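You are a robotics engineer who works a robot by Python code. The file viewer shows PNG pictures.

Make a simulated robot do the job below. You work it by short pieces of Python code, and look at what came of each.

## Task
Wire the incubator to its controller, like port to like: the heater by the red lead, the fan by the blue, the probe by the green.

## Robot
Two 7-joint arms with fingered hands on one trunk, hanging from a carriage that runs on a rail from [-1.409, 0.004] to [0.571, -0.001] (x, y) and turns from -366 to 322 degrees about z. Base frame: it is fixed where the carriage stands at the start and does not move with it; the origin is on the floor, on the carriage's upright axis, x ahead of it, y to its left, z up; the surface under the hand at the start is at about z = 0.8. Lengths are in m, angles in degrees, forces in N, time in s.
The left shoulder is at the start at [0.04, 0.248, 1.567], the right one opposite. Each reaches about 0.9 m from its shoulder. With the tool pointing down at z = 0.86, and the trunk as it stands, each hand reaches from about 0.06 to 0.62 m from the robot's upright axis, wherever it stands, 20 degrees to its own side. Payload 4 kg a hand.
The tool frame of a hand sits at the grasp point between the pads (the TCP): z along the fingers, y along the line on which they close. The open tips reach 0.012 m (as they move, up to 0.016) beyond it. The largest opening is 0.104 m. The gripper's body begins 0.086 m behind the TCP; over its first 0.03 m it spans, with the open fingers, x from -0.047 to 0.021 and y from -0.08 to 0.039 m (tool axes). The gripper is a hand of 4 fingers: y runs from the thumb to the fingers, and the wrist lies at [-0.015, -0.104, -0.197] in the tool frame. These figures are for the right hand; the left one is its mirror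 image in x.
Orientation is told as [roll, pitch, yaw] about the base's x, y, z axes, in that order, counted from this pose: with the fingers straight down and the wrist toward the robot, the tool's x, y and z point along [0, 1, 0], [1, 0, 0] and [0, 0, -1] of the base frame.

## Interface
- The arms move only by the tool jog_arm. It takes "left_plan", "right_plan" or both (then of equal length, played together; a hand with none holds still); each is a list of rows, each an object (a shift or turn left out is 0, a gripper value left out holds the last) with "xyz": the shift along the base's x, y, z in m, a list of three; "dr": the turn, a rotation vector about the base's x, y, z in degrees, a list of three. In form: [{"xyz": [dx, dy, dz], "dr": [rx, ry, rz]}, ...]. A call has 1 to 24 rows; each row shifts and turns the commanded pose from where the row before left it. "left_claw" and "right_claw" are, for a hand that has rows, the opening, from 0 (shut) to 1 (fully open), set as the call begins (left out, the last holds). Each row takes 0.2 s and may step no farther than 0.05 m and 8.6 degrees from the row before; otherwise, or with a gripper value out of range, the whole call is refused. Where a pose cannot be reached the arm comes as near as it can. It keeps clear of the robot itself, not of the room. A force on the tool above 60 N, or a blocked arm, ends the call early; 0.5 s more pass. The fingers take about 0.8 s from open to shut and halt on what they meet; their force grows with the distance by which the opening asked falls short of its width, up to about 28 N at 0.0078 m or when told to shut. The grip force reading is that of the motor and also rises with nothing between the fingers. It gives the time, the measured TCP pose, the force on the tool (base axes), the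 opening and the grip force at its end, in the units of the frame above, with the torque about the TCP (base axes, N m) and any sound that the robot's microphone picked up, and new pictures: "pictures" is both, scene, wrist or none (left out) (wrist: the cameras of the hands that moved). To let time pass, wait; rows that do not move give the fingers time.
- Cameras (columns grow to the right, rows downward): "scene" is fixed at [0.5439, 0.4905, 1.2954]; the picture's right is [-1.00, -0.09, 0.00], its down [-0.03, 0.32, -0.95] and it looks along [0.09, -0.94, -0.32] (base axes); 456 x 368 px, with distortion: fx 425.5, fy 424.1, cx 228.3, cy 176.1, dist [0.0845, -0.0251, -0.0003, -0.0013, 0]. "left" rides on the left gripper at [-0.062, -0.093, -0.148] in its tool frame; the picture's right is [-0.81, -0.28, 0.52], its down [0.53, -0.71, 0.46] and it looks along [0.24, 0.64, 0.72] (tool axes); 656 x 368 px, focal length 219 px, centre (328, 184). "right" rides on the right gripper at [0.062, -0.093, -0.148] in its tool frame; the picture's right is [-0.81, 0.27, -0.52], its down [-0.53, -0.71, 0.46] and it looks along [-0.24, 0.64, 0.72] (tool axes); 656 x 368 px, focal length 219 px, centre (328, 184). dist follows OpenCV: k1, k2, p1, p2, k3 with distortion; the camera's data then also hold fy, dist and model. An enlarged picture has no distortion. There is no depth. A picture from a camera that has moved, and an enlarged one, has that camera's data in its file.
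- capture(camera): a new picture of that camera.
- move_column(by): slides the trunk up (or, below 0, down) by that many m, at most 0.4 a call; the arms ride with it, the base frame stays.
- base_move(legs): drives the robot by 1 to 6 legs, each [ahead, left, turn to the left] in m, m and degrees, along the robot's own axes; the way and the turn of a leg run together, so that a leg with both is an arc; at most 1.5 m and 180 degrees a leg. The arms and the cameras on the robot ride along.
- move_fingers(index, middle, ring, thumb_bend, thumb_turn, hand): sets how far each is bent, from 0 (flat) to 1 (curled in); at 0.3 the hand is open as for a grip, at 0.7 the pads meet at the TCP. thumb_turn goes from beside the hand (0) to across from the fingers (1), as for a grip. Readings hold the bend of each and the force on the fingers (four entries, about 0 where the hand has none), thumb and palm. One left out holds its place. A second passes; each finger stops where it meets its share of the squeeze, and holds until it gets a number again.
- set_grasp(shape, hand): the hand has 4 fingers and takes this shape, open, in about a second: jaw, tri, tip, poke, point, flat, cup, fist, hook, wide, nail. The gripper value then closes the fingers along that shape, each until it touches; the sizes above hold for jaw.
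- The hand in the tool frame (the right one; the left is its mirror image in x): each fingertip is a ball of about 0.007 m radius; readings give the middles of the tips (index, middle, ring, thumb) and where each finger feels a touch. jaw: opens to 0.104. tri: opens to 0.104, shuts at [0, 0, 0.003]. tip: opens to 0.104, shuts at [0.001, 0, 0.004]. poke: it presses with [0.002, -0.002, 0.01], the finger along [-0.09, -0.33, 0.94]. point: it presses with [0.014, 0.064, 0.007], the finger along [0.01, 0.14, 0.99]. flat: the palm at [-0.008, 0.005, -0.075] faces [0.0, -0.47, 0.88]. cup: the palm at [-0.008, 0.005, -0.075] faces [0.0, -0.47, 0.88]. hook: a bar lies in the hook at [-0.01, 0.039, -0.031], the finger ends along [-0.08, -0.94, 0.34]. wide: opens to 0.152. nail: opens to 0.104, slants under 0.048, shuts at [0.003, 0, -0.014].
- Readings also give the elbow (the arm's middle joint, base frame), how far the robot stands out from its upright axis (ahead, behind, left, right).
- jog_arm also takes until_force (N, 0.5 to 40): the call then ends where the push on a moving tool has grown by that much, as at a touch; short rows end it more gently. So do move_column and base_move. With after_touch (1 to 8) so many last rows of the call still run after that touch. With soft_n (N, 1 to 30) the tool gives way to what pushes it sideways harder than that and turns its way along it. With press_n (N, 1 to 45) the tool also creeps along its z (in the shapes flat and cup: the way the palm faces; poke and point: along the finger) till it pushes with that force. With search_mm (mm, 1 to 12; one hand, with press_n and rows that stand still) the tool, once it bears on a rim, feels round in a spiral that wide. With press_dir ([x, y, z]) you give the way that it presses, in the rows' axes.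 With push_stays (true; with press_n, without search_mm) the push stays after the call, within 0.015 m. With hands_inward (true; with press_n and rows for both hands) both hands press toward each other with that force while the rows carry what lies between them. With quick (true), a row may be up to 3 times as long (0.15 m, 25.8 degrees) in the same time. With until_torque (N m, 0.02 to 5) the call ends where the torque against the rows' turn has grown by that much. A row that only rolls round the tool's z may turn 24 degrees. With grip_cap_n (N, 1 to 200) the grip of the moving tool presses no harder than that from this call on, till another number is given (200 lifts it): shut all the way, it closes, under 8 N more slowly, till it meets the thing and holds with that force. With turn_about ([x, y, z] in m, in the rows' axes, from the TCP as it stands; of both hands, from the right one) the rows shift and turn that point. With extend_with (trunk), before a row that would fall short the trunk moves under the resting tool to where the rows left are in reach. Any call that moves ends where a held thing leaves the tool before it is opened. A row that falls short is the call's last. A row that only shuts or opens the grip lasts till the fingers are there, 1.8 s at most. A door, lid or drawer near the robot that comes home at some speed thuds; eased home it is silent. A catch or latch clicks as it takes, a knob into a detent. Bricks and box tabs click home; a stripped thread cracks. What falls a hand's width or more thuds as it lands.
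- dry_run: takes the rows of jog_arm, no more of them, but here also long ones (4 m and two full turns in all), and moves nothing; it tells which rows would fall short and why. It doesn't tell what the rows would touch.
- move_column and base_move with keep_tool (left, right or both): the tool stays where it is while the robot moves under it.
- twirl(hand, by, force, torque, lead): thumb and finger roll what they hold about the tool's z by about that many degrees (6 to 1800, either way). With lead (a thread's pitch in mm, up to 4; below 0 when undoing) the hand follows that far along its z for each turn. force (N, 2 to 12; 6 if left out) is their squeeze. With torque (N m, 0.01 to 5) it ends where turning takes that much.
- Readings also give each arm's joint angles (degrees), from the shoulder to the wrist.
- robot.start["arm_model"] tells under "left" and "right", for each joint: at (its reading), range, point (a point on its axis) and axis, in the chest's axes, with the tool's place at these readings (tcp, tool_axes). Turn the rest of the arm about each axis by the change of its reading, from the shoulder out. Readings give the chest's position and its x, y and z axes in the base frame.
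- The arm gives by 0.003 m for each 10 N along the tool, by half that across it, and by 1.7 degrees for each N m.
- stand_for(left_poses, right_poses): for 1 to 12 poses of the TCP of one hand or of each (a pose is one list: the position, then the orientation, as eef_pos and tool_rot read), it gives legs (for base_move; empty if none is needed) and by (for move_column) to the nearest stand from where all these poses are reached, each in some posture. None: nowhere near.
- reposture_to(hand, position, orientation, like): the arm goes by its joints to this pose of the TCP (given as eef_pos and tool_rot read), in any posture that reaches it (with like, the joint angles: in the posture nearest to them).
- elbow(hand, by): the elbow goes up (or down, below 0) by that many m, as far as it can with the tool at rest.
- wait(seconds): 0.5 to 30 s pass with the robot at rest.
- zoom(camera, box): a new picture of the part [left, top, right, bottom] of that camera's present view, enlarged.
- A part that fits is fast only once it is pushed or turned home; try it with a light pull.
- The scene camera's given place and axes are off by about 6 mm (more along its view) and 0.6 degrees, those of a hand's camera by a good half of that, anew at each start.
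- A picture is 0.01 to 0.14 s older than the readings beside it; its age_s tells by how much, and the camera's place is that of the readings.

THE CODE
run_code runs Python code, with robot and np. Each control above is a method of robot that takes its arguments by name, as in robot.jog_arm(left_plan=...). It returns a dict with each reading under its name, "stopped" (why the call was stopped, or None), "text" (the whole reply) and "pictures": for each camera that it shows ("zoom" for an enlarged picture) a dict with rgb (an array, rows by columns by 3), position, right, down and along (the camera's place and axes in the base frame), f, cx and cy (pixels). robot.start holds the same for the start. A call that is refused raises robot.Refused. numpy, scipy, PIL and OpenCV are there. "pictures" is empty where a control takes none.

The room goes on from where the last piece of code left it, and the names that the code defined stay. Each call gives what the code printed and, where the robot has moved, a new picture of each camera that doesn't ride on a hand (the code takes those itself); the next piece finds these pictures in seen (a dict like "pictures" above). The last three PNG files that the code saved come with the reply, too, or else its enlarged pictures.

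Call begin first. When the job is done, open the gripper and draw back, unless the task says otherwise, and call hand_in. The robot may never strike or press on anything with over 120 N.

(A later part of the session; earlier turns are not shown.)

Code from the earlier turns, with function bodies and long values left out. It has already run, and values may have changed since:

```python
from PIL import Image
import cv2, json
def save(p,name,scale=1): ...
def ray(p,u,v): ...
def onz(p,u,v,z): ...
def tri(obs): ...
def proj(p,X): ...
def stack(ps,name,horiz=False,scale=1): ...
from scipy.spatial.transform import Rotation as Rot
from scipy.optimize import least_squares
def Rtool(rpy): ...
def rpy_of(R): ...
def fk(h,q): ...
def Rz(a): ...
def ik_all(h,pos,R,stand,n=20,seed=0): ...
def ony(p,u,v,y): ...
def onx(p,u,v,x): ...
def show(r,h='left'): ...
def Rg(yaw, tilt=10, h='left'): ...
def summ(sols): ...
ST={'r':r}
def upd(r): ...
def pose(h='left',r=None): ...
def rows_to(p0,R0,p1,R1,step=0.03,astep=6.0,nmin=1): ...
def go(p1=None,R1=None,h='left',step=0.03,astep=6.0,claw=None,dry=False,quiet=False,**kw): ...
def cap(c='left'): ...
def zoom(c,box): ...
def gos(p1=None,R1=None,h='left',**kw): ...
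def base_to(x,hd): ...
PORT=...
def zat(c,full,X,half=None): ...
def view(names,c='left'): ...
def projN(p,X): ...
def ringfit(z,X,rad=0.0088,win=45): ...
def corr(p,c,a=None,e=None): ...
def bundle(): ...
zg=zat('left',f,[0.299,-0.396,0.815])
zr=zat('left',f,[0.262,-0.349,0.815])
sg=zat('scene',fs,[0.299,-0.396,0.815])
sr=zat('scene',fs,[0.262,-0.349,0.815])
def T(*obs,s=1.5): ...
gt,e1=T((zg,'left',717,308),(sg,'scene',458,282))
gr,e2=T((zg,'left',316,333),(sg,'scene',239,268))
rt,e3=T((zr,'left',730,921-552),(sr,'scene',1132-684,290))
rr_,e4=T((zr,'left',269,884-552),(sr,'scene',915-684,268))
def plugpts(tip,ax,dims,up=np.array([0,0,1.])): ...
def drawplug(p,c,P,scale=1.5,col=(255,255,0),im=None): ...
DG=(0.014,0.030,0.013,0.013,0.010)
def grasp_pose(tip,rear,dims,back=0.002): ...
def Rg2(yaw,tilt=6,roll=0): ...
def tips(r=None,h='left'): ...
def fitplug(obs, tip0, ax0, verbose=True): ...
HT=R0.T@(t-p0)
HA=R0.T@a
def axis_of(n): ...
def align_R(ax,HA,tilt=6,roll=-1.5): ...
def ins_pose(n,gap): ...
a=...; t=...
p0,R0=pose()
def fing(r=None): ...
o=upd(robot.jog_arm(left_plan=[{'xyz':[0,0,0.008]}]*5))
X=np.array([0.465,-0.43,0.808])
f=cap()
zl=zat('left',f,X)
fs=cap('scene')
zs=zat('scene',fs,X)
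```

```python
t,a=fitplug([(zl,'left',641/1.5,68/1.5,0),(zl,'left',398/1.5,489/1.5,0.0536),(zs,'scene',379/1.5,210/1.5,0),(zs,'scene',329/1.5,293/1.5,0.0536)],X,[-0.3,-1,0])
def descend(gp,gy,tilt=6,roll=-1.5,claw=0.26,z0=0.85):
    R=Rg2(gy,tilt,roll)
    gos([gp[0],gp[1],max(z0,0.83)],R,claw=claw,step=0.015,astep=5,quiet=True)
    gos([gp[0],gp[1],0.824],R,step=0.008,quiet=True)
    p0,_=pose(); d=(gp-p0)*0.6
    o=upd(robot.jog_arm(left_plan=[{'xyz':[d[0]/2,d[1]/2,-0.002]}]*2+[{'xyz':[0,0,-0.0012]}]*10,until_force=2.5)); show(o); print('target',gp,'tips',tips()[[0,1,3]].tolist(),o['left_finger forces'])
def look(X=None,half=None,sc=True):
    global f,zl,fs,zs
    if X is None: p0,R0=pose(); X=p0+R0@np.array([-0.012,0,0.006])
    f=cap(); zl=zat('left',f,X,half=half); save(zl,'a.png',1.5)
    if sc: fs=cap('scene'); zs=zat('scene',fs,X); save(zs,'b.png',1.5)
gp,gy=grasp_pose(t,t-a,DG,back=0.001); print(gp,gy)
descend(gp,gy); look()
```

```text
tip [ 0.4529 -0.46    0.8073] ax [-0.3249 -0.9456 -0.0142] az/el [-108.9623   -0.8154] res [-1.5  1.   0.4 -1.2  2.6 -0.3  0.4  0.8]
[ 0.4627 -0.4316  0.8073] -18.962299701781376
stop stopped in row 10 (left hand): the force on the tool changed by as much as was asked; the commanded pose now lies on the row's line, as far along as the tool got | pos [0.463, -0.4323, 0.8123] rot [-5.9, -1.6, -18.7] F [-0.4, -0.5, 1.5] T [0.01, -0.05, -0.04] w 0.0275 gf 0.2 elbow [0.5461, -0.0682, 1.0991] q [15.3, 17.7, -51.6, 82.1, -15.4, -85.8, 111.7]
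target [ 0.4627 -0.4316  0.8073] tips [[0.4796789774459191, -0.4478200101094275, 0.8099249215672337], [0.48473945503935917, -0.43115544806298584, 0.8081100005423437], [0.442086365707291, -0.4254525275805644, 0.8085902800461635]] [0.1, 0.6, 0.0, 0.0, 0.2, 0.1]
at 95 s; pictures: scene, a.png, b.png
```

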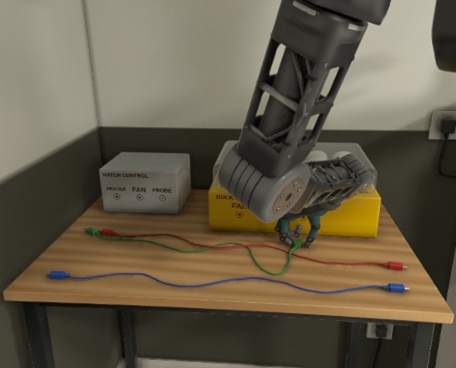

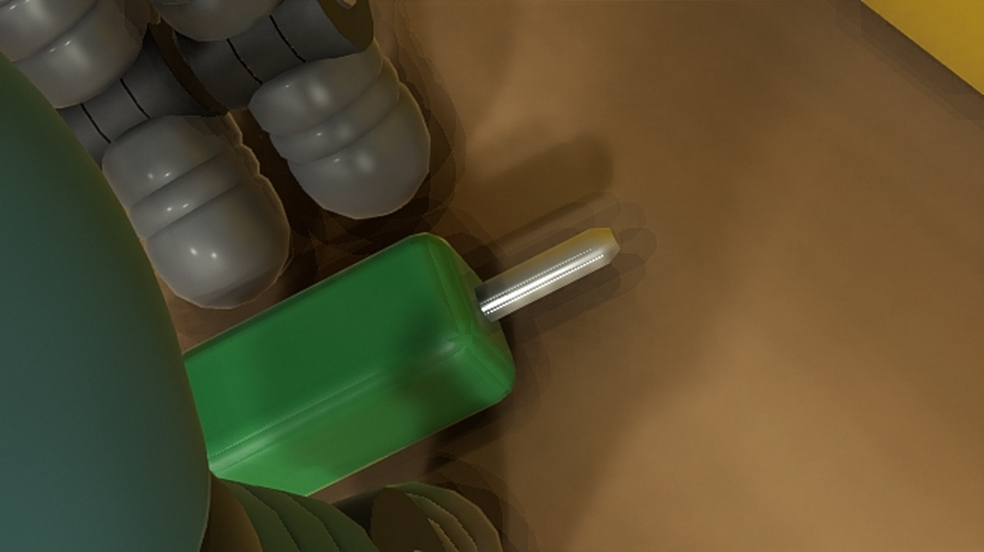

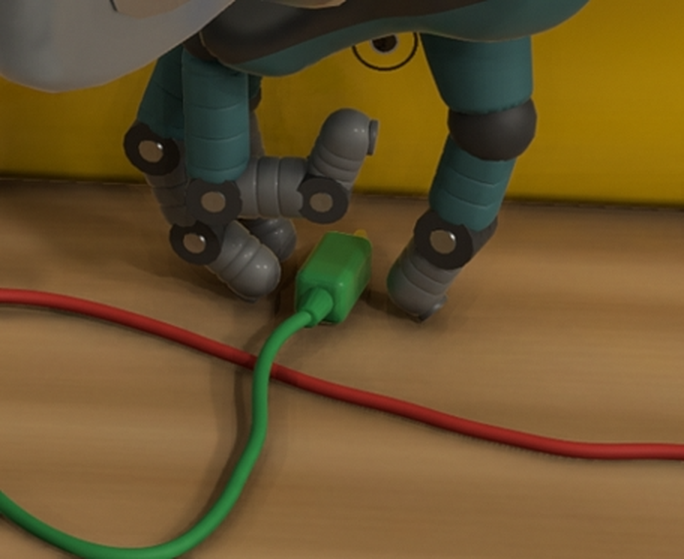

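```python
o=upd(robot.jog_arm(left_plan=[{'xyz':(-a*0.001*[1,1,0]).tolist()},{}]))
o=upd(robot.jog_arm(left_plan=[{}]*5,left_claw=0.15)); fing()
o=upd(robot.jog_arm(left_plan=[{}]*5,left_claw=0.06)); fing()
o=upd(robot.wait(seconds=1.5)); fing()
o=upd(robot.jog_arm(left_plan=[{'xyz':[0.001,0.002,0.006]}]*7)); show(o); fing()
look()
```

```text
w 0.0147 gf 1.5 tips [[-0.0081, 0.0113, 0.0038], [0.0095, 0.0133, 0.0038], [0.0003, -0.0145, 0.0017]] ff [1.1, 0.3, 1.2] touch [[-0.008, 0.006, 0.0037], [0.0093, 0.0069, 0.0028], None, [0.0001, -0.0066, 0.0026]] bend [0.66, 0.65, 1.0, 0.64, 1.0]
  w 0.0115 gf 19.1 tips [[-0.0082, 0.011, 0.0041], [0.0099, 0.0116, 0.0033], [0.0007, -0.0118, 0.002]] ff [9.0, 7.4, 16.2] touch [[-0.0076, 0.0069, 0.0031], [0.0092, 0.0075, 0.003], None, [0.0002, -0.0069, 0.002]] bend [0.67, 0.67, 1.0, 0.65, 1.0]
  w 0.0116 gf 19.8 tips [[-0.0089, 0.0105, 0.0045], [0.0099, 0.0116, 0.0033], [0.0007, -0.0118, 0.002]] ff [9.2, 8.1, 17.2] touch [[-0.0089, 0.0068, 0.0028], [0.009, 0.0061, 0.0032], None, [-0.0007, -0.0069, 0.0028]] bend [0.67, 0.67, 1.0, 0.65, 1.0]
stop None | pos [0.4704, -0.4178, 0.8544] rot [-5.8, -1.6, -18.8] F [-0.2, -0.5, -0.1] T [0.01, 0.04, -0.02] w 0.0115 gf 19.7 elbow [0.5633, -0.0533, 1.0999] q [13.1, 21.7, -49.6, 93.1, -14.5, -91.8, 108.9]
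  w 0.0115 gf 19.7 tips [[-0.0097, 0.0107, 0.0035], [0.0099, 0.0116, 0.0033], [0.0007, -0.0118, 0.002]] ff [8.8, 8.1, 17.0] touch [[-0.0089, 0.006, 0.0021], [0.009, 0.007, 0.0031], None, [0.0, -0.0067, 0.0024]] bend [0.68, 0.67, 1.0, 0.65, 1.0]
at 102 s; pictures: scene, a.png, b.png
```

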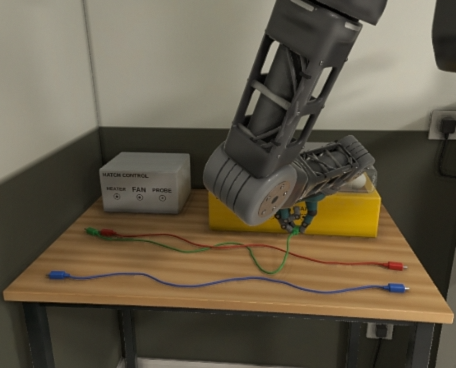

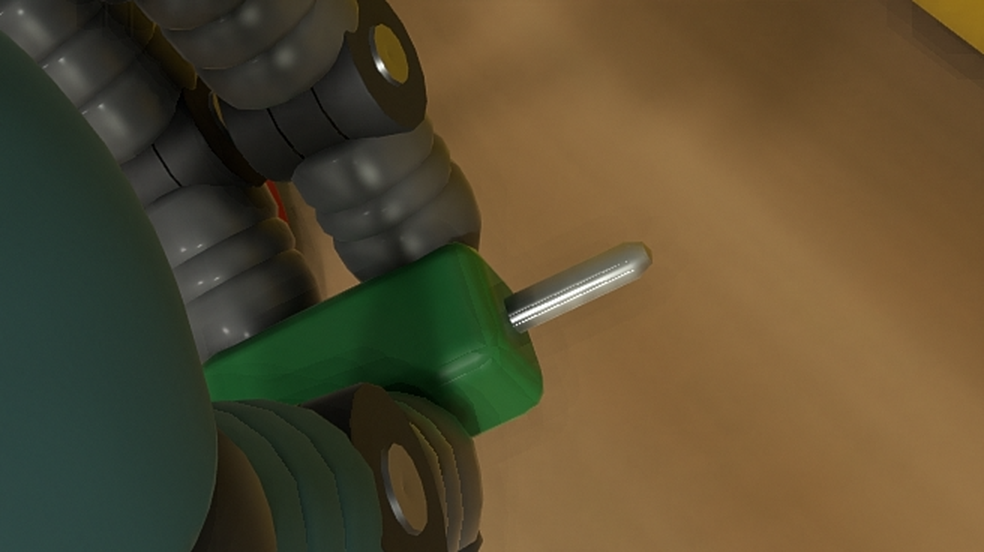

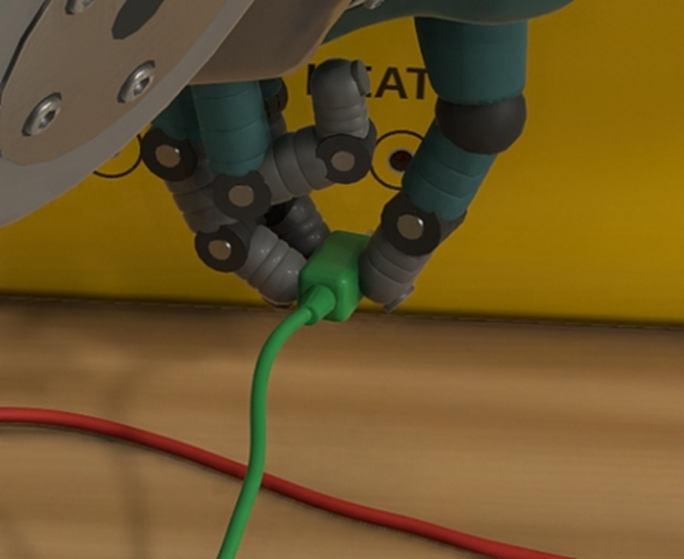

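```python
def inhand(obs):
    global HT,HA,t,a
    p0,R0=pose(); t,a=fitplug([(p,c,u/1.5,v/1.5,s) for p,c,u,v,s in obs],p0+R0@np.array([-0.03,0,0.007]),R0@np.array([-1,0,0.1]))
    HT=R0.T@(t-p0); HA=R0.T@a; print('in tool',HT,HA)
inhand([(zl,'left',649,255,0),(zl,'left',514,314,0.014),(zs,'scene',307,315,0.0536)])
pi,Ri=ins_pose('iP',0.01); print(pi,rpy_of(Ri))
gos([pi[0],-0.415,pi[2]],Ri,step=0.012,astep=4); fing()
gos(pi,Ri,step=0.005,until_force=3); fing()
look()
```

```text
tip [ 0.4639 -0.445   0.8408] ax [-0.2706 -0.9453 -0.1822] az/el [-105.9736  -10.4975] res [-0.2 -0.5  0.3  0.6 -0.4 -0.3]
in tool [-0.0263  0.0022  0.0164] [-0.9585  0.0434  0.2818]
[ 0.5274 -0.4508  0.8601] [-16.3075  -1.7243  -3.6408]
stop None | pos [0.5274, -0.4127, 0.86] rot [-16.7, -1.5, -3.4] F [-0.1, -0.1, -0.6] T [0.0, -0.04, 0.02] w 0.0115 gf 19.0 elbow [0.5834, -0.0253, 1.1029] q [8.2, 25.2, -43.1, 95.7, -17.2, -89.7, 123.4]
  w 0.0115 gf 19.0 tips [[-0.0097, 0.0107, 0.0035], [0.0099, 0.0116, 0.0033], [0.0007, -0.0118, 0.002]] ff [9.0, 8.0, 17.0] touch [[-0.0089, 0.0063, 0.003], [0.0086, 0.007, 0.0028], None, [-0.0006, -0.0077, 0.0021]] bend [0.68, 0.67, 1.0, 0.65, 1.0]
stop None | pos [0.5274, -0.4526, 0.8598] rot [-16.3, -1.7, -3.8] F [0.4, 0.2, -1.0] T [0.02, 0.0, 0.04] w 0.0115 gf 19.3 elbow [0.5664, -0.0611, 1.1028] q [13.4, 21.2, -42.8, 88.3, -16.8, -88.0, 120.9]
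  w 0.0115 gf 19.3 tips [[-0.0097, 0.0107, 0.0035], [0.0099, 0.0116, 0.0033], [-0.0004, -0.0119, 0.0029]] ff [8.9, 7.7, 16.8] touch [[-0.0091, 0.0059, 0.0024], [0.0092, 0.0071, 0.0024], None, [-0.0011, -0.008, 0.0021]] bend [0.68, 0.67, 1.0, 0.65, 1.0]
at 105 s; pictures: scene, a.png, b.png
```

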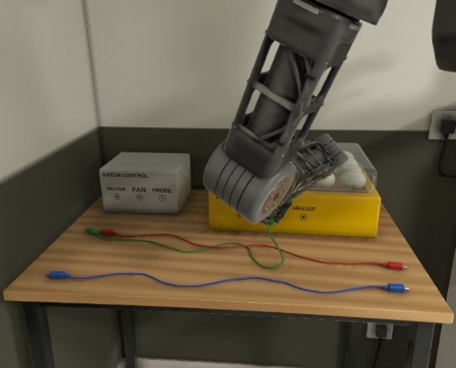

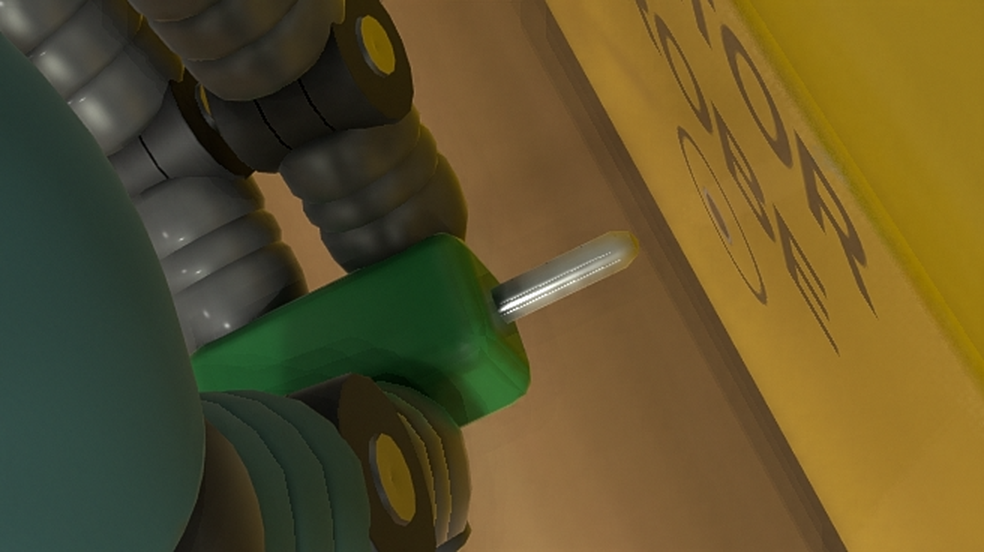

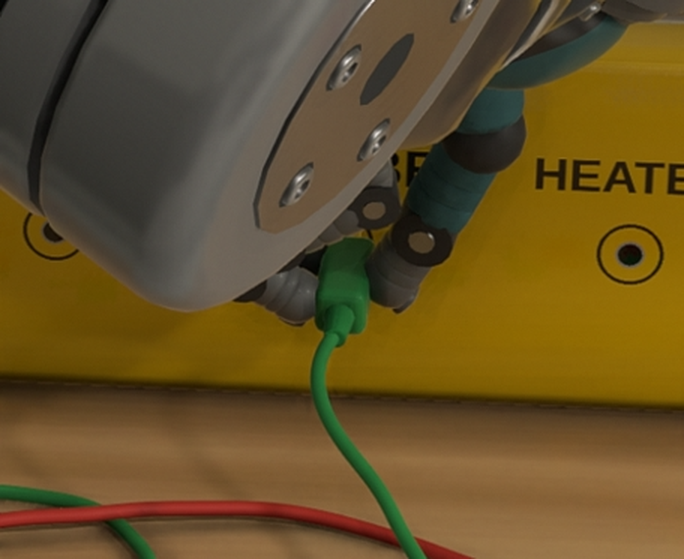

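```python
p0,R0=pose()
t1,a1=p0+R0@HT,R0@HA
t2,a2=fitplug([(zl,'left',637/1.5,244/1.5,0),(zl,'left',502/1.5,304/1.5,0.014),(zs,'scene',337/1.5,334/1.5,0.0536)],t1,a1); print(R0.T@(t2-p0),R0.T@a2)
def crop(im,c,w,h): 
    x=int(np.clip(c[0]-w/2,0,max(0,im.shape[1]-w))); y=int(np.clip(c[1]-h/2,0,max(0,im.shape[0]-h))); return im[y:y+h,x:x+w]
def ov(t,a,D,up=None):
    up=-pose()[1][:,2] if up is None else up
    P=plugpts(t,a,D,up); i1=drawplug(zl,'left',P,1.5); i2=drawplug(zs,'scene',P,4)
    return np.hstack([crop(i1,projN(corr(zl,'left'),[t-a*0.02])[0]*1.5,700,450),crop(i2,projN(corr(zs,'scene'),[t-a*0.025])[0]*4,600,450)])
print(projN(corr(zl,'left'),[PORT['iP']])*1.5)
stack([ov(t1,a1,DG),ov(t2,a2,DG)],'a.png')
```

```text
tip [ 0.5281 -0.4819  0.8537] ax [-0.0159 -0.9999  0.0049] az/el [-90.9102   0.2807] res [-0.3 -0.6  0.3  0.9 -0.6 -0.4]
[-0.0263  0.0025  0.0141] [-0.9595  0.0505  0.277 ]
[[725.277  216.1324]]
at 105 s; pictures: a.png
```

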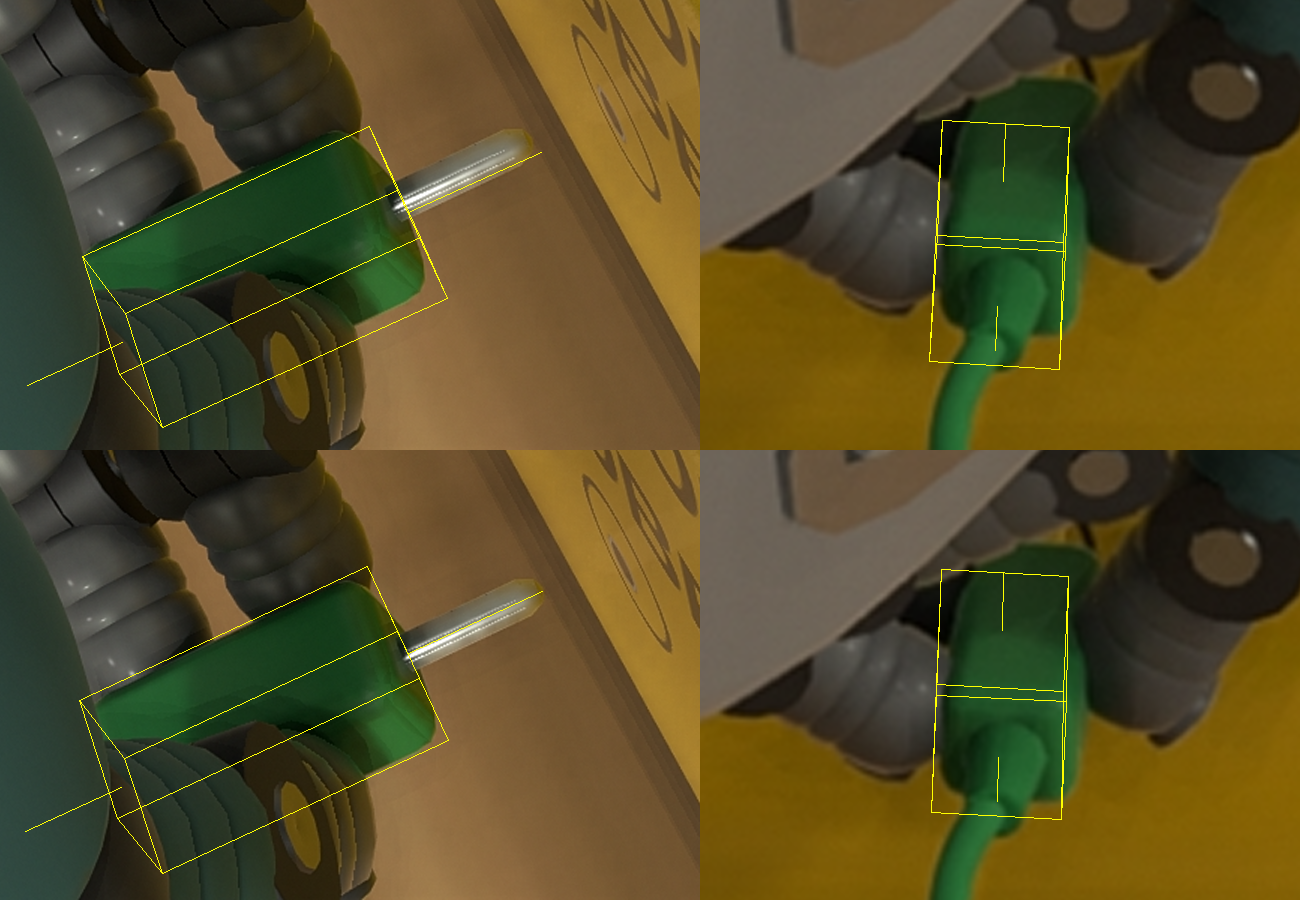

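```python
def cmask(p,col):
    im=cv2.GaussianBlur(np.array(p['rgb']),(0,0),0.8).astype(float); R,G,B=im[...,0],im[...,1],im[...,2]
    if col=='g': m=(G>1.25*R+2)&(G>1.35*B+2)
    if col=='r': m=(R>2.3*G+3)&(R>2.0*B)
    if col=='b': m=(B>1.45*R+3)&(B>1.3*G+2)
    m=cv2.morphologyEx(m.astype('uint8'),cv2.MORPH_CLOSE,np.ones((3,3),'uint8'))
    return m
def bpts(p,col,n=300):
    m=cmask(p,col); cs,_=cv2.findContours(m,cv2.RETR_EXTERNAL,cv2.CHAIN_APPROX_NONE)
    P=np.vstack([c[:,0] for c in cs if len(c)>30]).astype(float); H,W=m.shape
    P=P[(P[:,0]>1)&(P[:,1]>1)&(P[:,0]<W-2)&(P[:,1]<H-2)]
    return P
def rays(p,P):
    d=p['along']+np.outer((P[:,0]-p['cx'])/p['f'],p['right'])+np.outer((P[:,1]-p['cy'])/p['f'],p['down']); return d/np.linalg.norm(d,axis=1)[:,None]
def frame(x):
    return (Rot.from_euler('z',x[3])*Rot.from_euler('y',-x[4])*Rot.from_euler('x',x[5])).as_matrix()
SH={'L':0.030,'W':0.013,'r':0.0025,'tail':0.010,'r1':0.004,'r2':0.003}
def sdf(Q,pin,S):
    q=np.abs(Q-[-pin-S['L']/2,0,0])-(np.array([S['L'],S['W'],S['W']])/2-S['r'])
    b=np.linalg.norm(np.maximum(q,0),axis=-1)+np.minimum(q.max(-1),0)-S['r']
    s=-Q[...,0]-pin-S['L']; rad=np.hypot(Q[...,1],Q[...,2])-(S['r1']+(S['r2']-S['r1'])*np.clip(s/S['tail'],0,1))
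    e=np.maximum(s-S['tail'],-s-0.003); c=np.hypot(np.maximum(rad,0),np.maximum(e,0))+np.minimum(np.maximum(rad,e),0)
    return np.minimum(b,c)
SS=np.linspace(-0.03,0.03,81)
def sil(x,o,d,pin,S):
    M=frame(x); c=x[:3]-M[:,0]*(pin+0.02); s0=d@(c-o)
    Q=(o-x[:3])@M+(d@M)[:,None,:]*(s0[:,None]+SS)[:,:,None]
    return sdf(Q,pin,S).min(1)
def silfit(pics,col,pin,tip0,ax0,pts=(),S=None,free=False,el=None,verbose=True):
    S=dict(S or SH); x=np.r_[tip0,np.arctan2(ax0[1],ax0[0]),np.arcsin(ax0[2]/np.linalg.norm(ax0)),0]
    C=[(corr(p,c),bpts(p,col)) for p,c in pics]; keys=list(S)
    if free: x=np.r_[x,[S[k] for k in keys],pin]
    for thr in (0.004,0.002,0.001,0.0006,0.0004):
        Sx=dict(zip(keys,x[6:])) if free else S; pn=x[-1] if free else pin; sel=[]
        for p,P in C:
            d=rays(p,P); e=sil(x,p['position'],d,pn,Sx); M=frame(x)
            tl=x[:3]-M[:,0]*(pn+Sx['L']+Sx['tail']); dt=np.linalg.norm(np.cross(d,tl-p['position']),axis=1)
            k=(e<thr*1.5)&(e>-thr)&(dt>Sx['r2']*0.95+(thr if thr>0.0007 else 0)); idx=np.where(k)[0]; idx=idx[::max(1,len(idx)//150)]; sel.append((p,d[idx],P[idx]))
        def res(x):
            Sx=dict(zip(keys,x[6:])) if free else S; pn=x[-1] if free else pin; M=frame(x); out=[]
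            for p,d,_ in sel: out.append(sil(x,p['position'],d,pn,Sx)/thr*2*np.sqrt(100/max(len(d),50)))
            for p,c,u,v,s in pts:
                pc=corr(p,c); d=rays(pc,np.array([[u/1.5,v/1.5]]))[0]; X=x[:3]-M[:,0]*(s if s>=0 else pn+Sx['L']+Sx['tail'])
                out+= [np.cross(d,X-pc['position'])/thr*1.0]*9
            out.append([x[5]/0.15]); 
            if el is not None: out+=[[(x[4]-np.radians(el[0]))/np.radians(el[1])]]
            return np.concatenate(out)
        s=least_squares(res,x,loss='soft_l1',x_scale=np.r_[[1e-3]*3,[3e-2]*3,[1e-3]*(len(x)-6)],diff_step=None,max_nfev=25); x=s.x
    M=frame(x)
    if verbose: print('tip',x[:3],'az/el/roll',np.degrees(x[3:6]).round(1),'n',[len(d) for _,d,_ in sel],'rms mm',[round(float(np.std(sil(x,p['position'],d,x[-1] if free else pin,dict(zip(keys,x[6:])) if free else S)))*1e3,2) for p,d,_ in sel],x[6:])
    return x,sel
def silshow(x,sel,pin,name='a.png',S=None):
    S=S or SH; ims=[]
    for p,d,P in sel:
        M=frame(x); c=x[:3]-M[:,0]*(pin+0.015); cu=projN(p,[c])[0]; k=p['f']/((c-p['position'])@p['along']); hw=int(k*0.038)
        H,W=p['rgb'].shape[:2]; sc=520/(2*hw)
        A_=np.array([[sc,0,260-sc*cu[0]],[0,sc,260-sc*cu[1]]]); im=cv2.warpAffine(np.array(p['rgb']),A_,(520,520),flags=cv2.INTER_CUBIC)
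        im=np.clip(255*(im/255.)**0.75,0,255).astype('uint8')
        PP=plugpts(x[:3],M[:,0],(pin,S['L'],S['W'],S['W'],S['tail']),M[:,2]); uv=(projN(p,PP)@A_[:,:2].T+A_[:,2]).round().astype(int)
        for i,j in [(0,1),(1,3),(3,2),(2,0),(4,5),(5,7),(7,6),(6,4),(0,4),(1,5),(2,6),(3,7),(8,9),(10,11)]: cv2.line(im,tuple(map(int,uv[i])),tuple(map(int,uv[j])),(255,255,0),1)
        for q in (P@A_[:,:2].T+A_[:,2]).astype(int): cv2.circle(im,tuple(map(int,q)),1,(255,0,255),-1)
        ims.append(im)
    Image.fromarray(np.hstack(ims)).save(name)
x,sel=silfit([(zg,'left'),(sg,'scene')],'g',0.014,gt,gt-gr,[(zg,'left',717,308,0),(sg,'scene',458,282,0),(zg,'left',316,333,-1),(sg,'scene',239,268,-1)],free=True); silshow(x,sel,x[-1],'a.png',dict(zip(SH,x[6:]))); xg=x
x,sel=silfit([(zr,'left'),(sr,'scene')],'r',0.0095,rt,rt-rr_,[(zr,'left',730,369,0),(sr,'scene',448,290,0),(zr,'left',269,332,-1),(sr,'scene',231,268,-1)],free=True); silshow(x,sel,x[-1],'b.png',dict(zip(SH,x[6:]))); xr=x
```

```text
tip [ 0.2701 -0.3944  0.8085] az/el/roll [177.4  -0.1  -3. ] n [157, 254] rms mm [0.1, 0.13] [0.0295 0.0135 0.003  0.0102 0.004  0.0028 0.0139]
tip [ 0.2383 -0.3426  0.8082] az/el/roll [172.3  -0.   -0.6] n [188, 271] rms mm [0.11, 0.16] [0.0294 0.0133 0.003  0.0101 0.004  0.0028 0.0097]
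at 105 s; pictures: a.png, b.png
```

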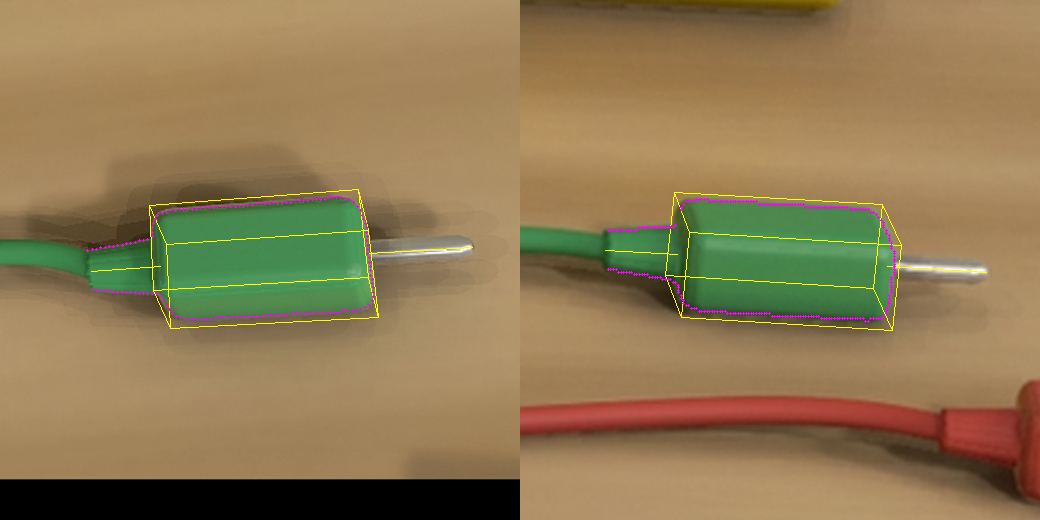

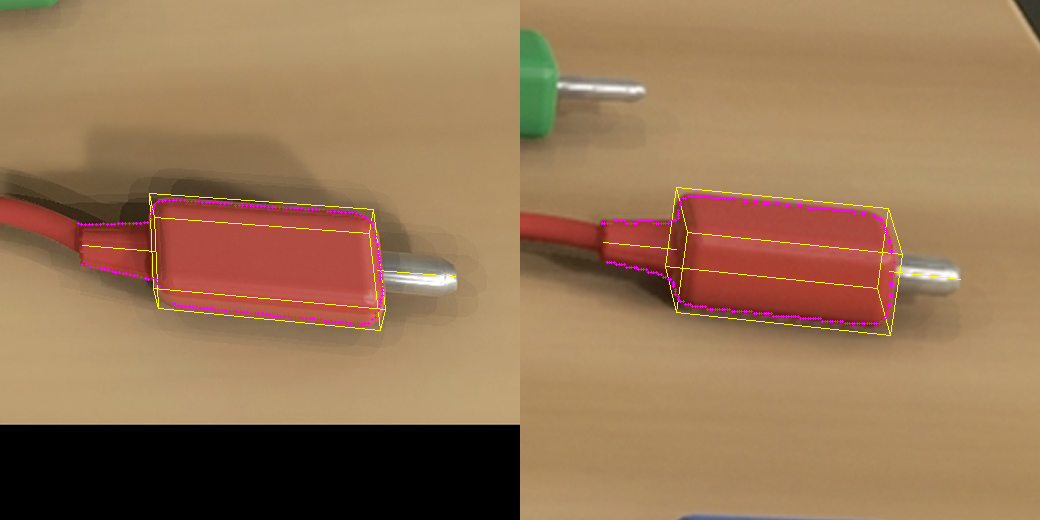

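```python
SH={'L':0.0295,'W':0.0134,'r':0.003,'tail':0.0101,'r1':0.004,'r2':0.0028}
PIN={'g':0.014,'r':0.0096,'b':0.0096}
def held(col,pts=(),nom=False,pics=None):
    global HT,HA,t,a,x,sel
    p0,R0=pose()
    if nom: HA=np.array([-0.9945,0,0.1045]); HT=np.array([0,0,0.0045])+HA*(PIN[col]+0.016)
    x,sel=silfit(pics or [(zl,'left'),(zs,'scene')],col,PIN[col],p0+R0@HT,R0@HA,pts); t=x[:3]; a=frame(x)[:,0]
    HT=R0.T@(t-p0); HA=R0.T@a; print('in tool',HT,HA); silshow(x,sel,PIN[col],'c.png')
held('g',[(zl,'left',637,244,0),(zs,'scene',337,334,-1)],nom=True)
print(PORT['iP']-t)
```

```text
tip [ 0.5246 -0.481   0.8602] az/el/roll [-94.6   7.2  -4.4] n [172, 96] rms mm [0.21, 0.27] []
in tool [-0.0275 -0.0009  0.0076] [-0.9875 -0.01    0.1575]
[ 0.0031 -0.0098 -0.0084]
at 105 s; pictures: c.png
```

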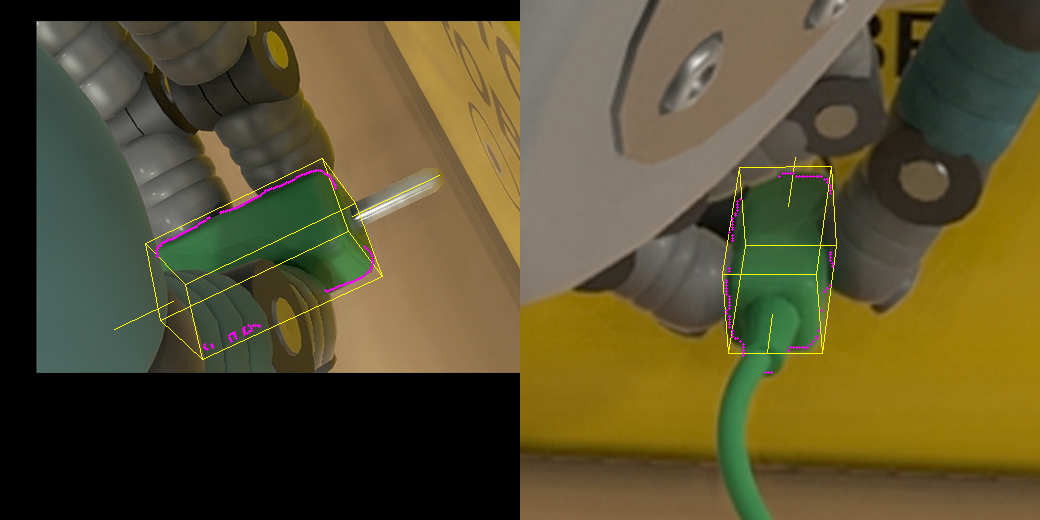

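```python
def cmask(p,col):
    im=cv2.GaussianBlur(np.array(p['rgb']),(0,0),0.8).astype(float); R,G,B=im[...,0],im[...,1],im[...,2]
    if col=='g': m=(G>1.25*R+2)&(G>1.35*B+2); core=(G>1.9*R+2)&(G>1.9*B+2)
    if col=='r': m=(R>2.3*G+3)&(R>2.0*B); core=(R>3*G+3)
    if col=='b': m=(B>1.45*R+3)&(B>1.15*G+2); core=(B>1.9*R+3)&(B>1.4*G+2)
    core=cv2.morphologyEx(core.astype('uint8'),cv2.MORPH_OPEN,np.ones((3,3),'uint8'))
    m=m&(cv2.dilate(core,np.ones((13,13),'uint8'))>0)
    return cv2.morphologyEx(m.astype('uint8'),cv2.MORPH_CLOSE,np.ones((3,3),'uint8'))
held('g',[(zl,'left',637,244,0),(zs,'scene',337,334,-1)],nom=True)
pi,Ri=ins_pose('iP',0.005); print(pi,rpy_of(Ri))
gos(pi,Ri,step=0.003,astep=2,until_force=3); fing()
look(); held('g'); print(PORT['iP']-t)
```

```text
tip [ 0.5257 -0.4802  0.8587] az/el/roll [-93.    4.6  -4.4] n [241, 55] rms mm [0.23, 0.22] []
in tool [-0.0262  0.0001  0.0089] [-0.979   0.0158  0.2032]
[ 0.5286 -0.4583  0.8552] [-11.6998  -1.545   -2.0573]
stop None | pos [0.5281, -0.458, 0.8567] rot [-11.4, -1.4, -2.2] F [-0.2, 0.3, 1.6] T [0.01, -0.02, -0.01] w 0.0115 gf 19.6 elbow [0.5541, -0.0796, 1.1054] q [16.4, 18.4, -42.1, 83.7, -14.9, -91.2, 117.9]
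  w 0.0115 gf 19.6 tips [[-0.0097, 0.0107, 0.0035], [0.0099, 0.0116, 0.0033], [-0.0004, -0.0119, 0.0029]] ff [9.0, 7.6, 16.7] touch [[-0.0089, 0.0061, 0.0034], [0.0094, 0.0073, 0.0029], None, [-0.001, -0.0069, 0.0022]] bend [0.68, 0.67, 1.0, 0.65, 1.0]
tip [ 0.526  -0.4857  0.8551] az/el/roll [-91.9   3.2  -2.7] n [208, 69] rms mm [0.22, 0.26] []
in tool [-0.0269 -0.0011  0.0071] [-0.9897  0.0068  0.1431]
[ 0.0018 -0.0051 -0.0033]
at 106 s; pictures: scene, a.png, b.png, c.png
```

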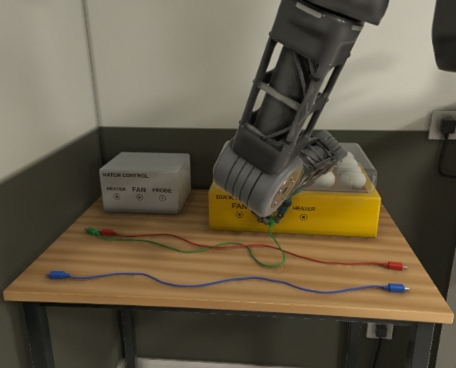

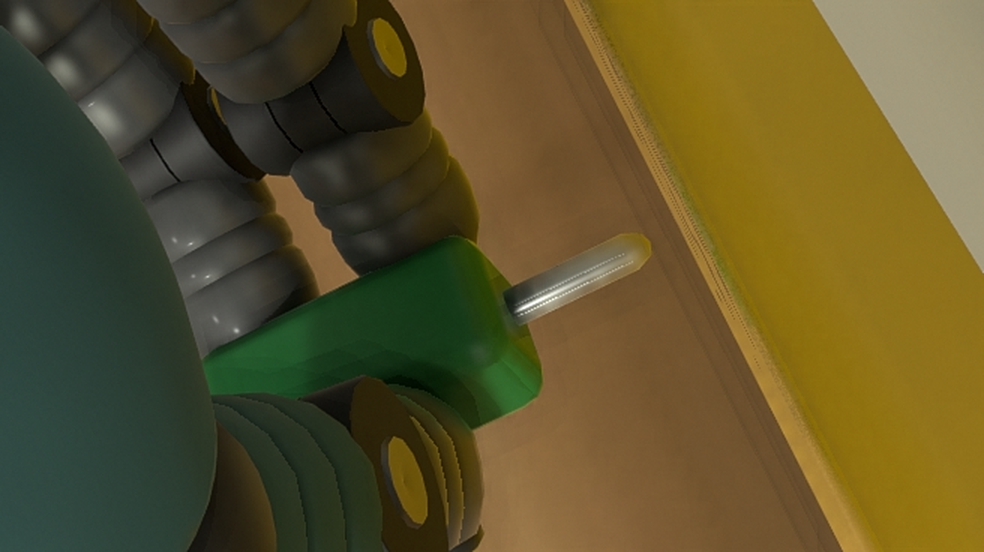

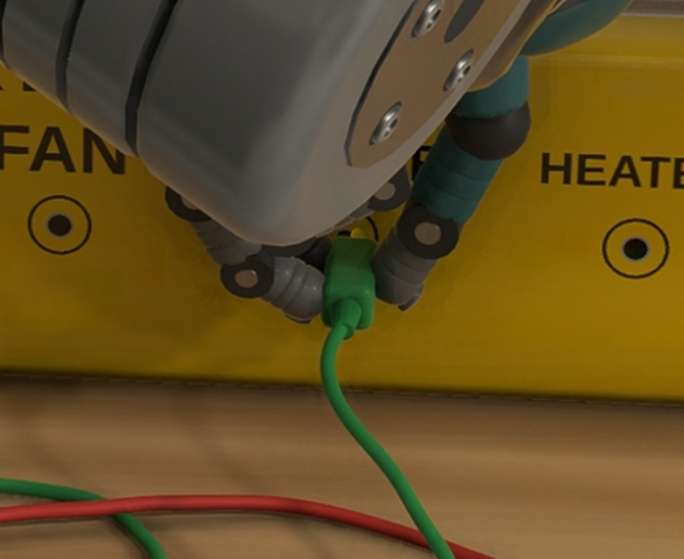

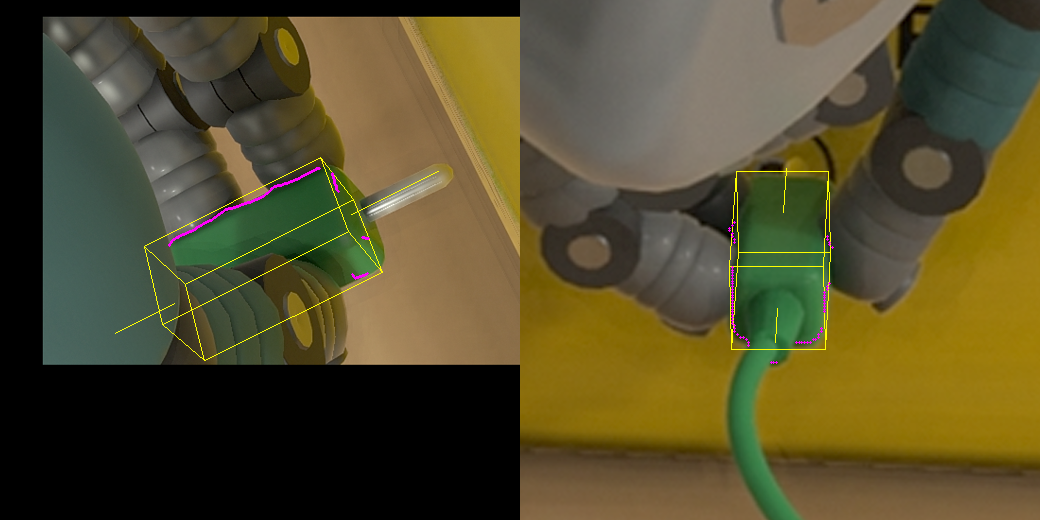

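```python
def big(p,c,X,half=0.02,name='c.png',marks=(),out=800):
    pc=corr(p,c); cu=projN(pc,[X])[0]; k=pc['f']/((np.array(X)-pc['position'])@pc['along']); sc=out/(2*half*k)
    A_=np.array([[sc,0,out/2-sc*cu[0]],[0,sc,out/2-sc*cu[1]]]); im=cv2.warpAffine(np.array(p['rgb']),A_,(out,out),flags=cv2.INTER_CUBIC)
    im=np.clip(255*(im/255.)**0.7,0,255).astype('uint8')
    for m,col in marks:
        q=(projN(pc,[m])@A_[:,:2].T+A_[:,2])[0]; cv2.drawMarker(im,(int(q[0]),int(q[1])),col,cv2.MARKER_CROSS,10)
    if name: Image.fromarray(im).save(name)
    return im
inhand([(zl,'left',650,246,0),(zl,'left',515,305,0.014),(zs,'scene',357,232,0),(zs,'scene',346,329,0.0536)]); print(PORT['iP']-t)
big(zs,'scene',t,0.025,marks=[(t,(255,0,0)),(PORT['iP'],(0,255,255)),(t-a*0.0536,(255,0,0))]);
```

```text
tip [ 0.525  -0.4878  0.8549] ax [-0.0609 -0.9949  0.0805] az/el [-93.5007   4.6184] res [ 1.2 -2.1 -0.9  3.4 -1.7 -0.8 -1.8 -0.9]
in tool [-0.029  -0.002   0.0076] [-0.9929 -0.0207  0.1175]
[ 0.0027 -0.003  -0.0031]
at 106 s; pictures: c.png
```

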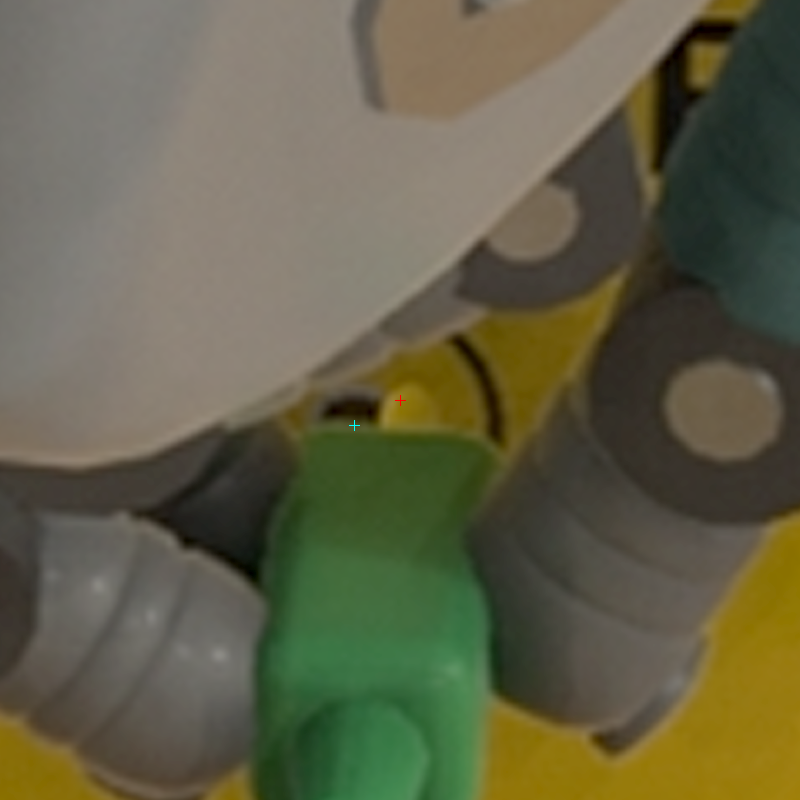

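```python
def align_R(ax,HA,tilt=6,roll=-1.5):
    R=pose()[1]
    if (R@HA)@ax<np.cos(np.radians(12)): R=Rg2(np.degrees(np.arctan2(ax[1],ax[0]))+90,tilt,roll)
    a=R@HA; c=np.cross(a,ax); n=np.linalg.norm(c)
    return Rot.from_rotvec(c/max(n,1e-9)*np.arcsin(n)).as_matrix()@R
pi,Ri=ins_pose('iP',0.0025); pi=pi+[0.0004,0,0]; print(pi,rpy_of(Ri))
gos(pi,Ri,step=0.002,astep=2,until_force=3); upd(robot.wait(seconds=0.5))
look(); p0,R0=pose(); t=p0+R0@HT; print(PORT['iP']-t)
big(zs,'scene',t,0.025,marks=[(t,(255,0,0)),(PORT['iP'],(0,255,255))]);
```

```text
[ 0.53   -0.4586  0.856 ] [-6.7793 -1.4055  0.0302]
stop None | pos [0.5291, -0.4586, 0.8538] rot [-6.8, -1.7, -0.2] F [0.2, 0.1, -0.1] T [-0.01, 0.0, 0.0] w 0.0115 gf 19.5 elbow [0.5485, -0.0968, 1.1097] q [19.5, 16.8, -42.6, 79.7, -12.4, -95.0, 116.3]
[ 0.0008 -0.0021  0.0019]
at 108 s; pictures: scene, a.png, b.png, c.png
```

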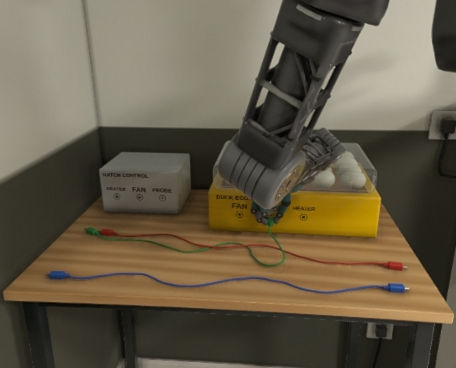

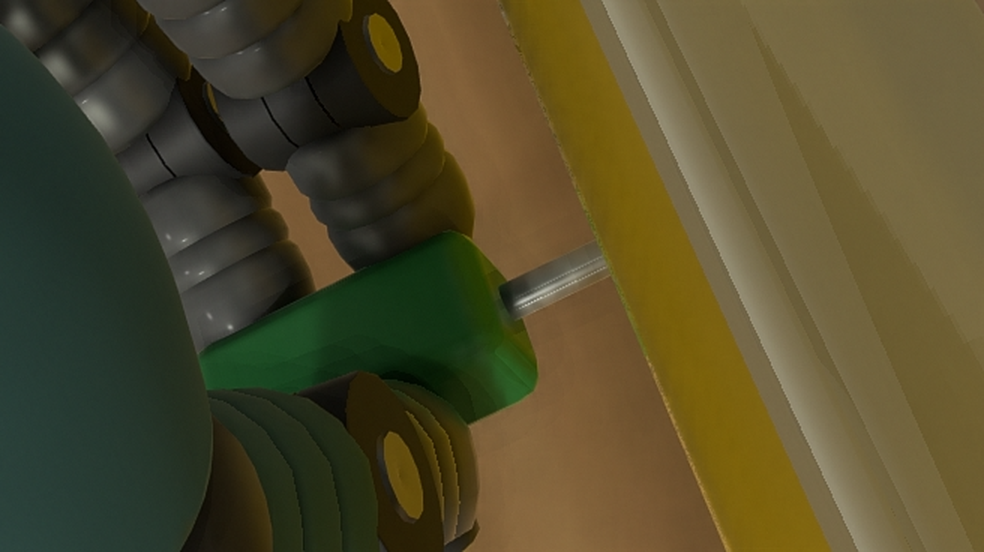

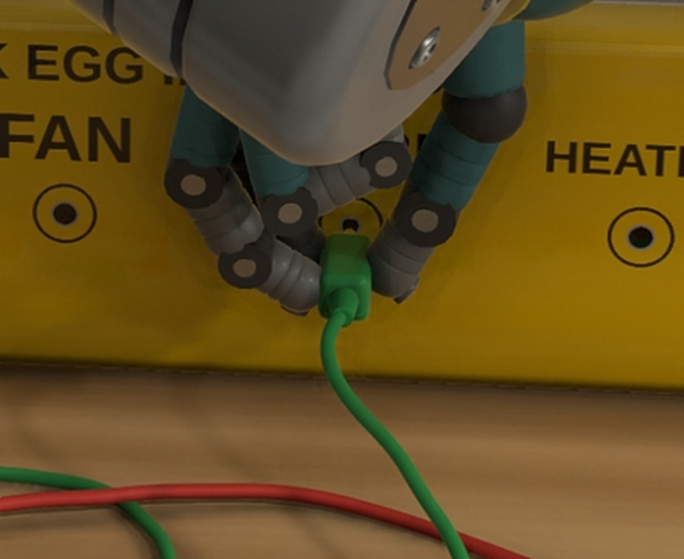

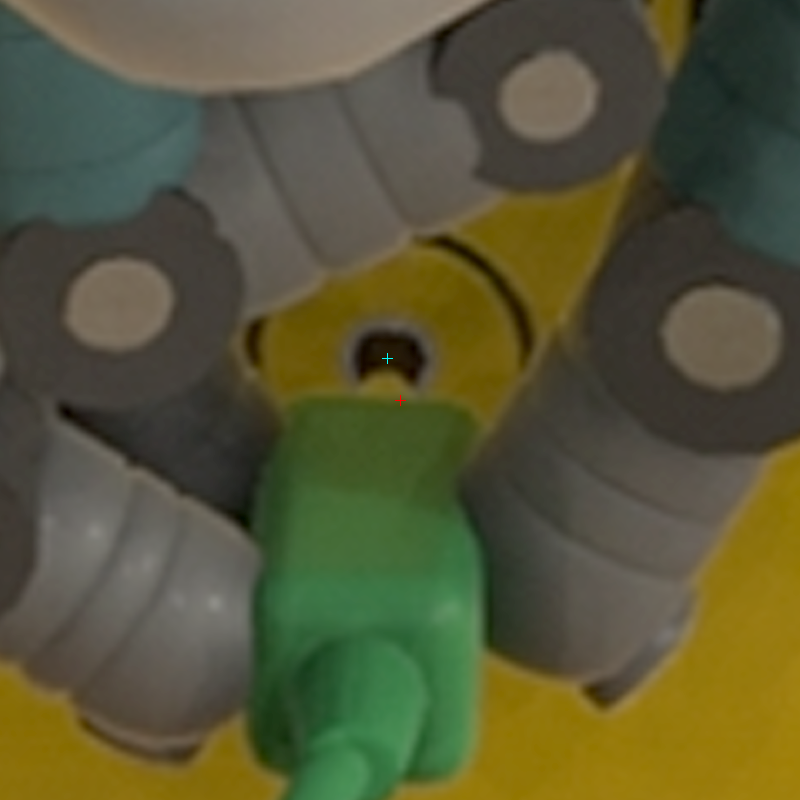

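```python
ax=axis_of('iP')
def gap(n): p0,R0=pose(); t=p0+R0@HT; d=PORT[n]-t; return round(float(d@axis_of(n)),4),d
o=upd(robot.jog_arm(left_plan=[{'xyz':[0,0,0.0014]},{},{}])); print(gap('iP'))
o=upd(robot.jog_arm(left_plan=[{'xyz':(ax*0.0007).tolist()}]*14,until_force=4)); show(o); print(gap('iP')); fing(); print(o['text'][-400:])
look(); big(zs,'scene',PORT['iP'],0.025,marks=[(PORT['iP'],(0,255,255))]);
```

```text
(0.0025, array([-0.0008, -0.0025, -0.0001]))
stop None | pos [0.5301, -0.4656, 0.8549] rot [-6.7, -1.6, -0.2] F [0.4, 4.1, 0.6] T [-0.04, 0.03, -0.02] w 0.0115 gf 18.9 elbow [0.5439, -0.1063, 1.109] q [20.8, 15.8, -42.4, 77.7, -12.4, -94.5, 115.9]
(-0.0045, array([-0.0004,  0.0045,  0.0011]))
  w 0.0115 gf 18.9 tips [[-0.009, 0.0109, 0.0031], [0.0091, 0.0107, 0.0031], [0.0005, -0.0119, 0.0026]] ff [8.6, 7.7, 16.5] touch [[-0.0088, 0.0048, 0.0028], [0.0085, 0.007, 0.0028], None, [0.0001, -0.008, 0.0014]] bend [0.68, 0.68, 1.0, 0.65, 1.0]
ight_elbow: [-0.3436, -0.1865, 1.4419]
left joints allow a turn about the tool's z of: [120.0, -90.0]
trunk travel left (down, up): [-0.521, 0.242]
robot x, y, heading: [0.198, -0.0015, -78.1]
stands out: [0.566, 0.094, 0.398, 0.646]
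chest position: [0.1994, -0.0002, 1.3994]
chest axes: [[0.2081, -0.9781, -0.0005], [0.9781, 0.2081, 0.0001], [0.0, -0.0005, 1.0]]
stops so far: 1, the hardest at 65 N
at 112 s; pictures: scene, a.png, b.png, c.png
```

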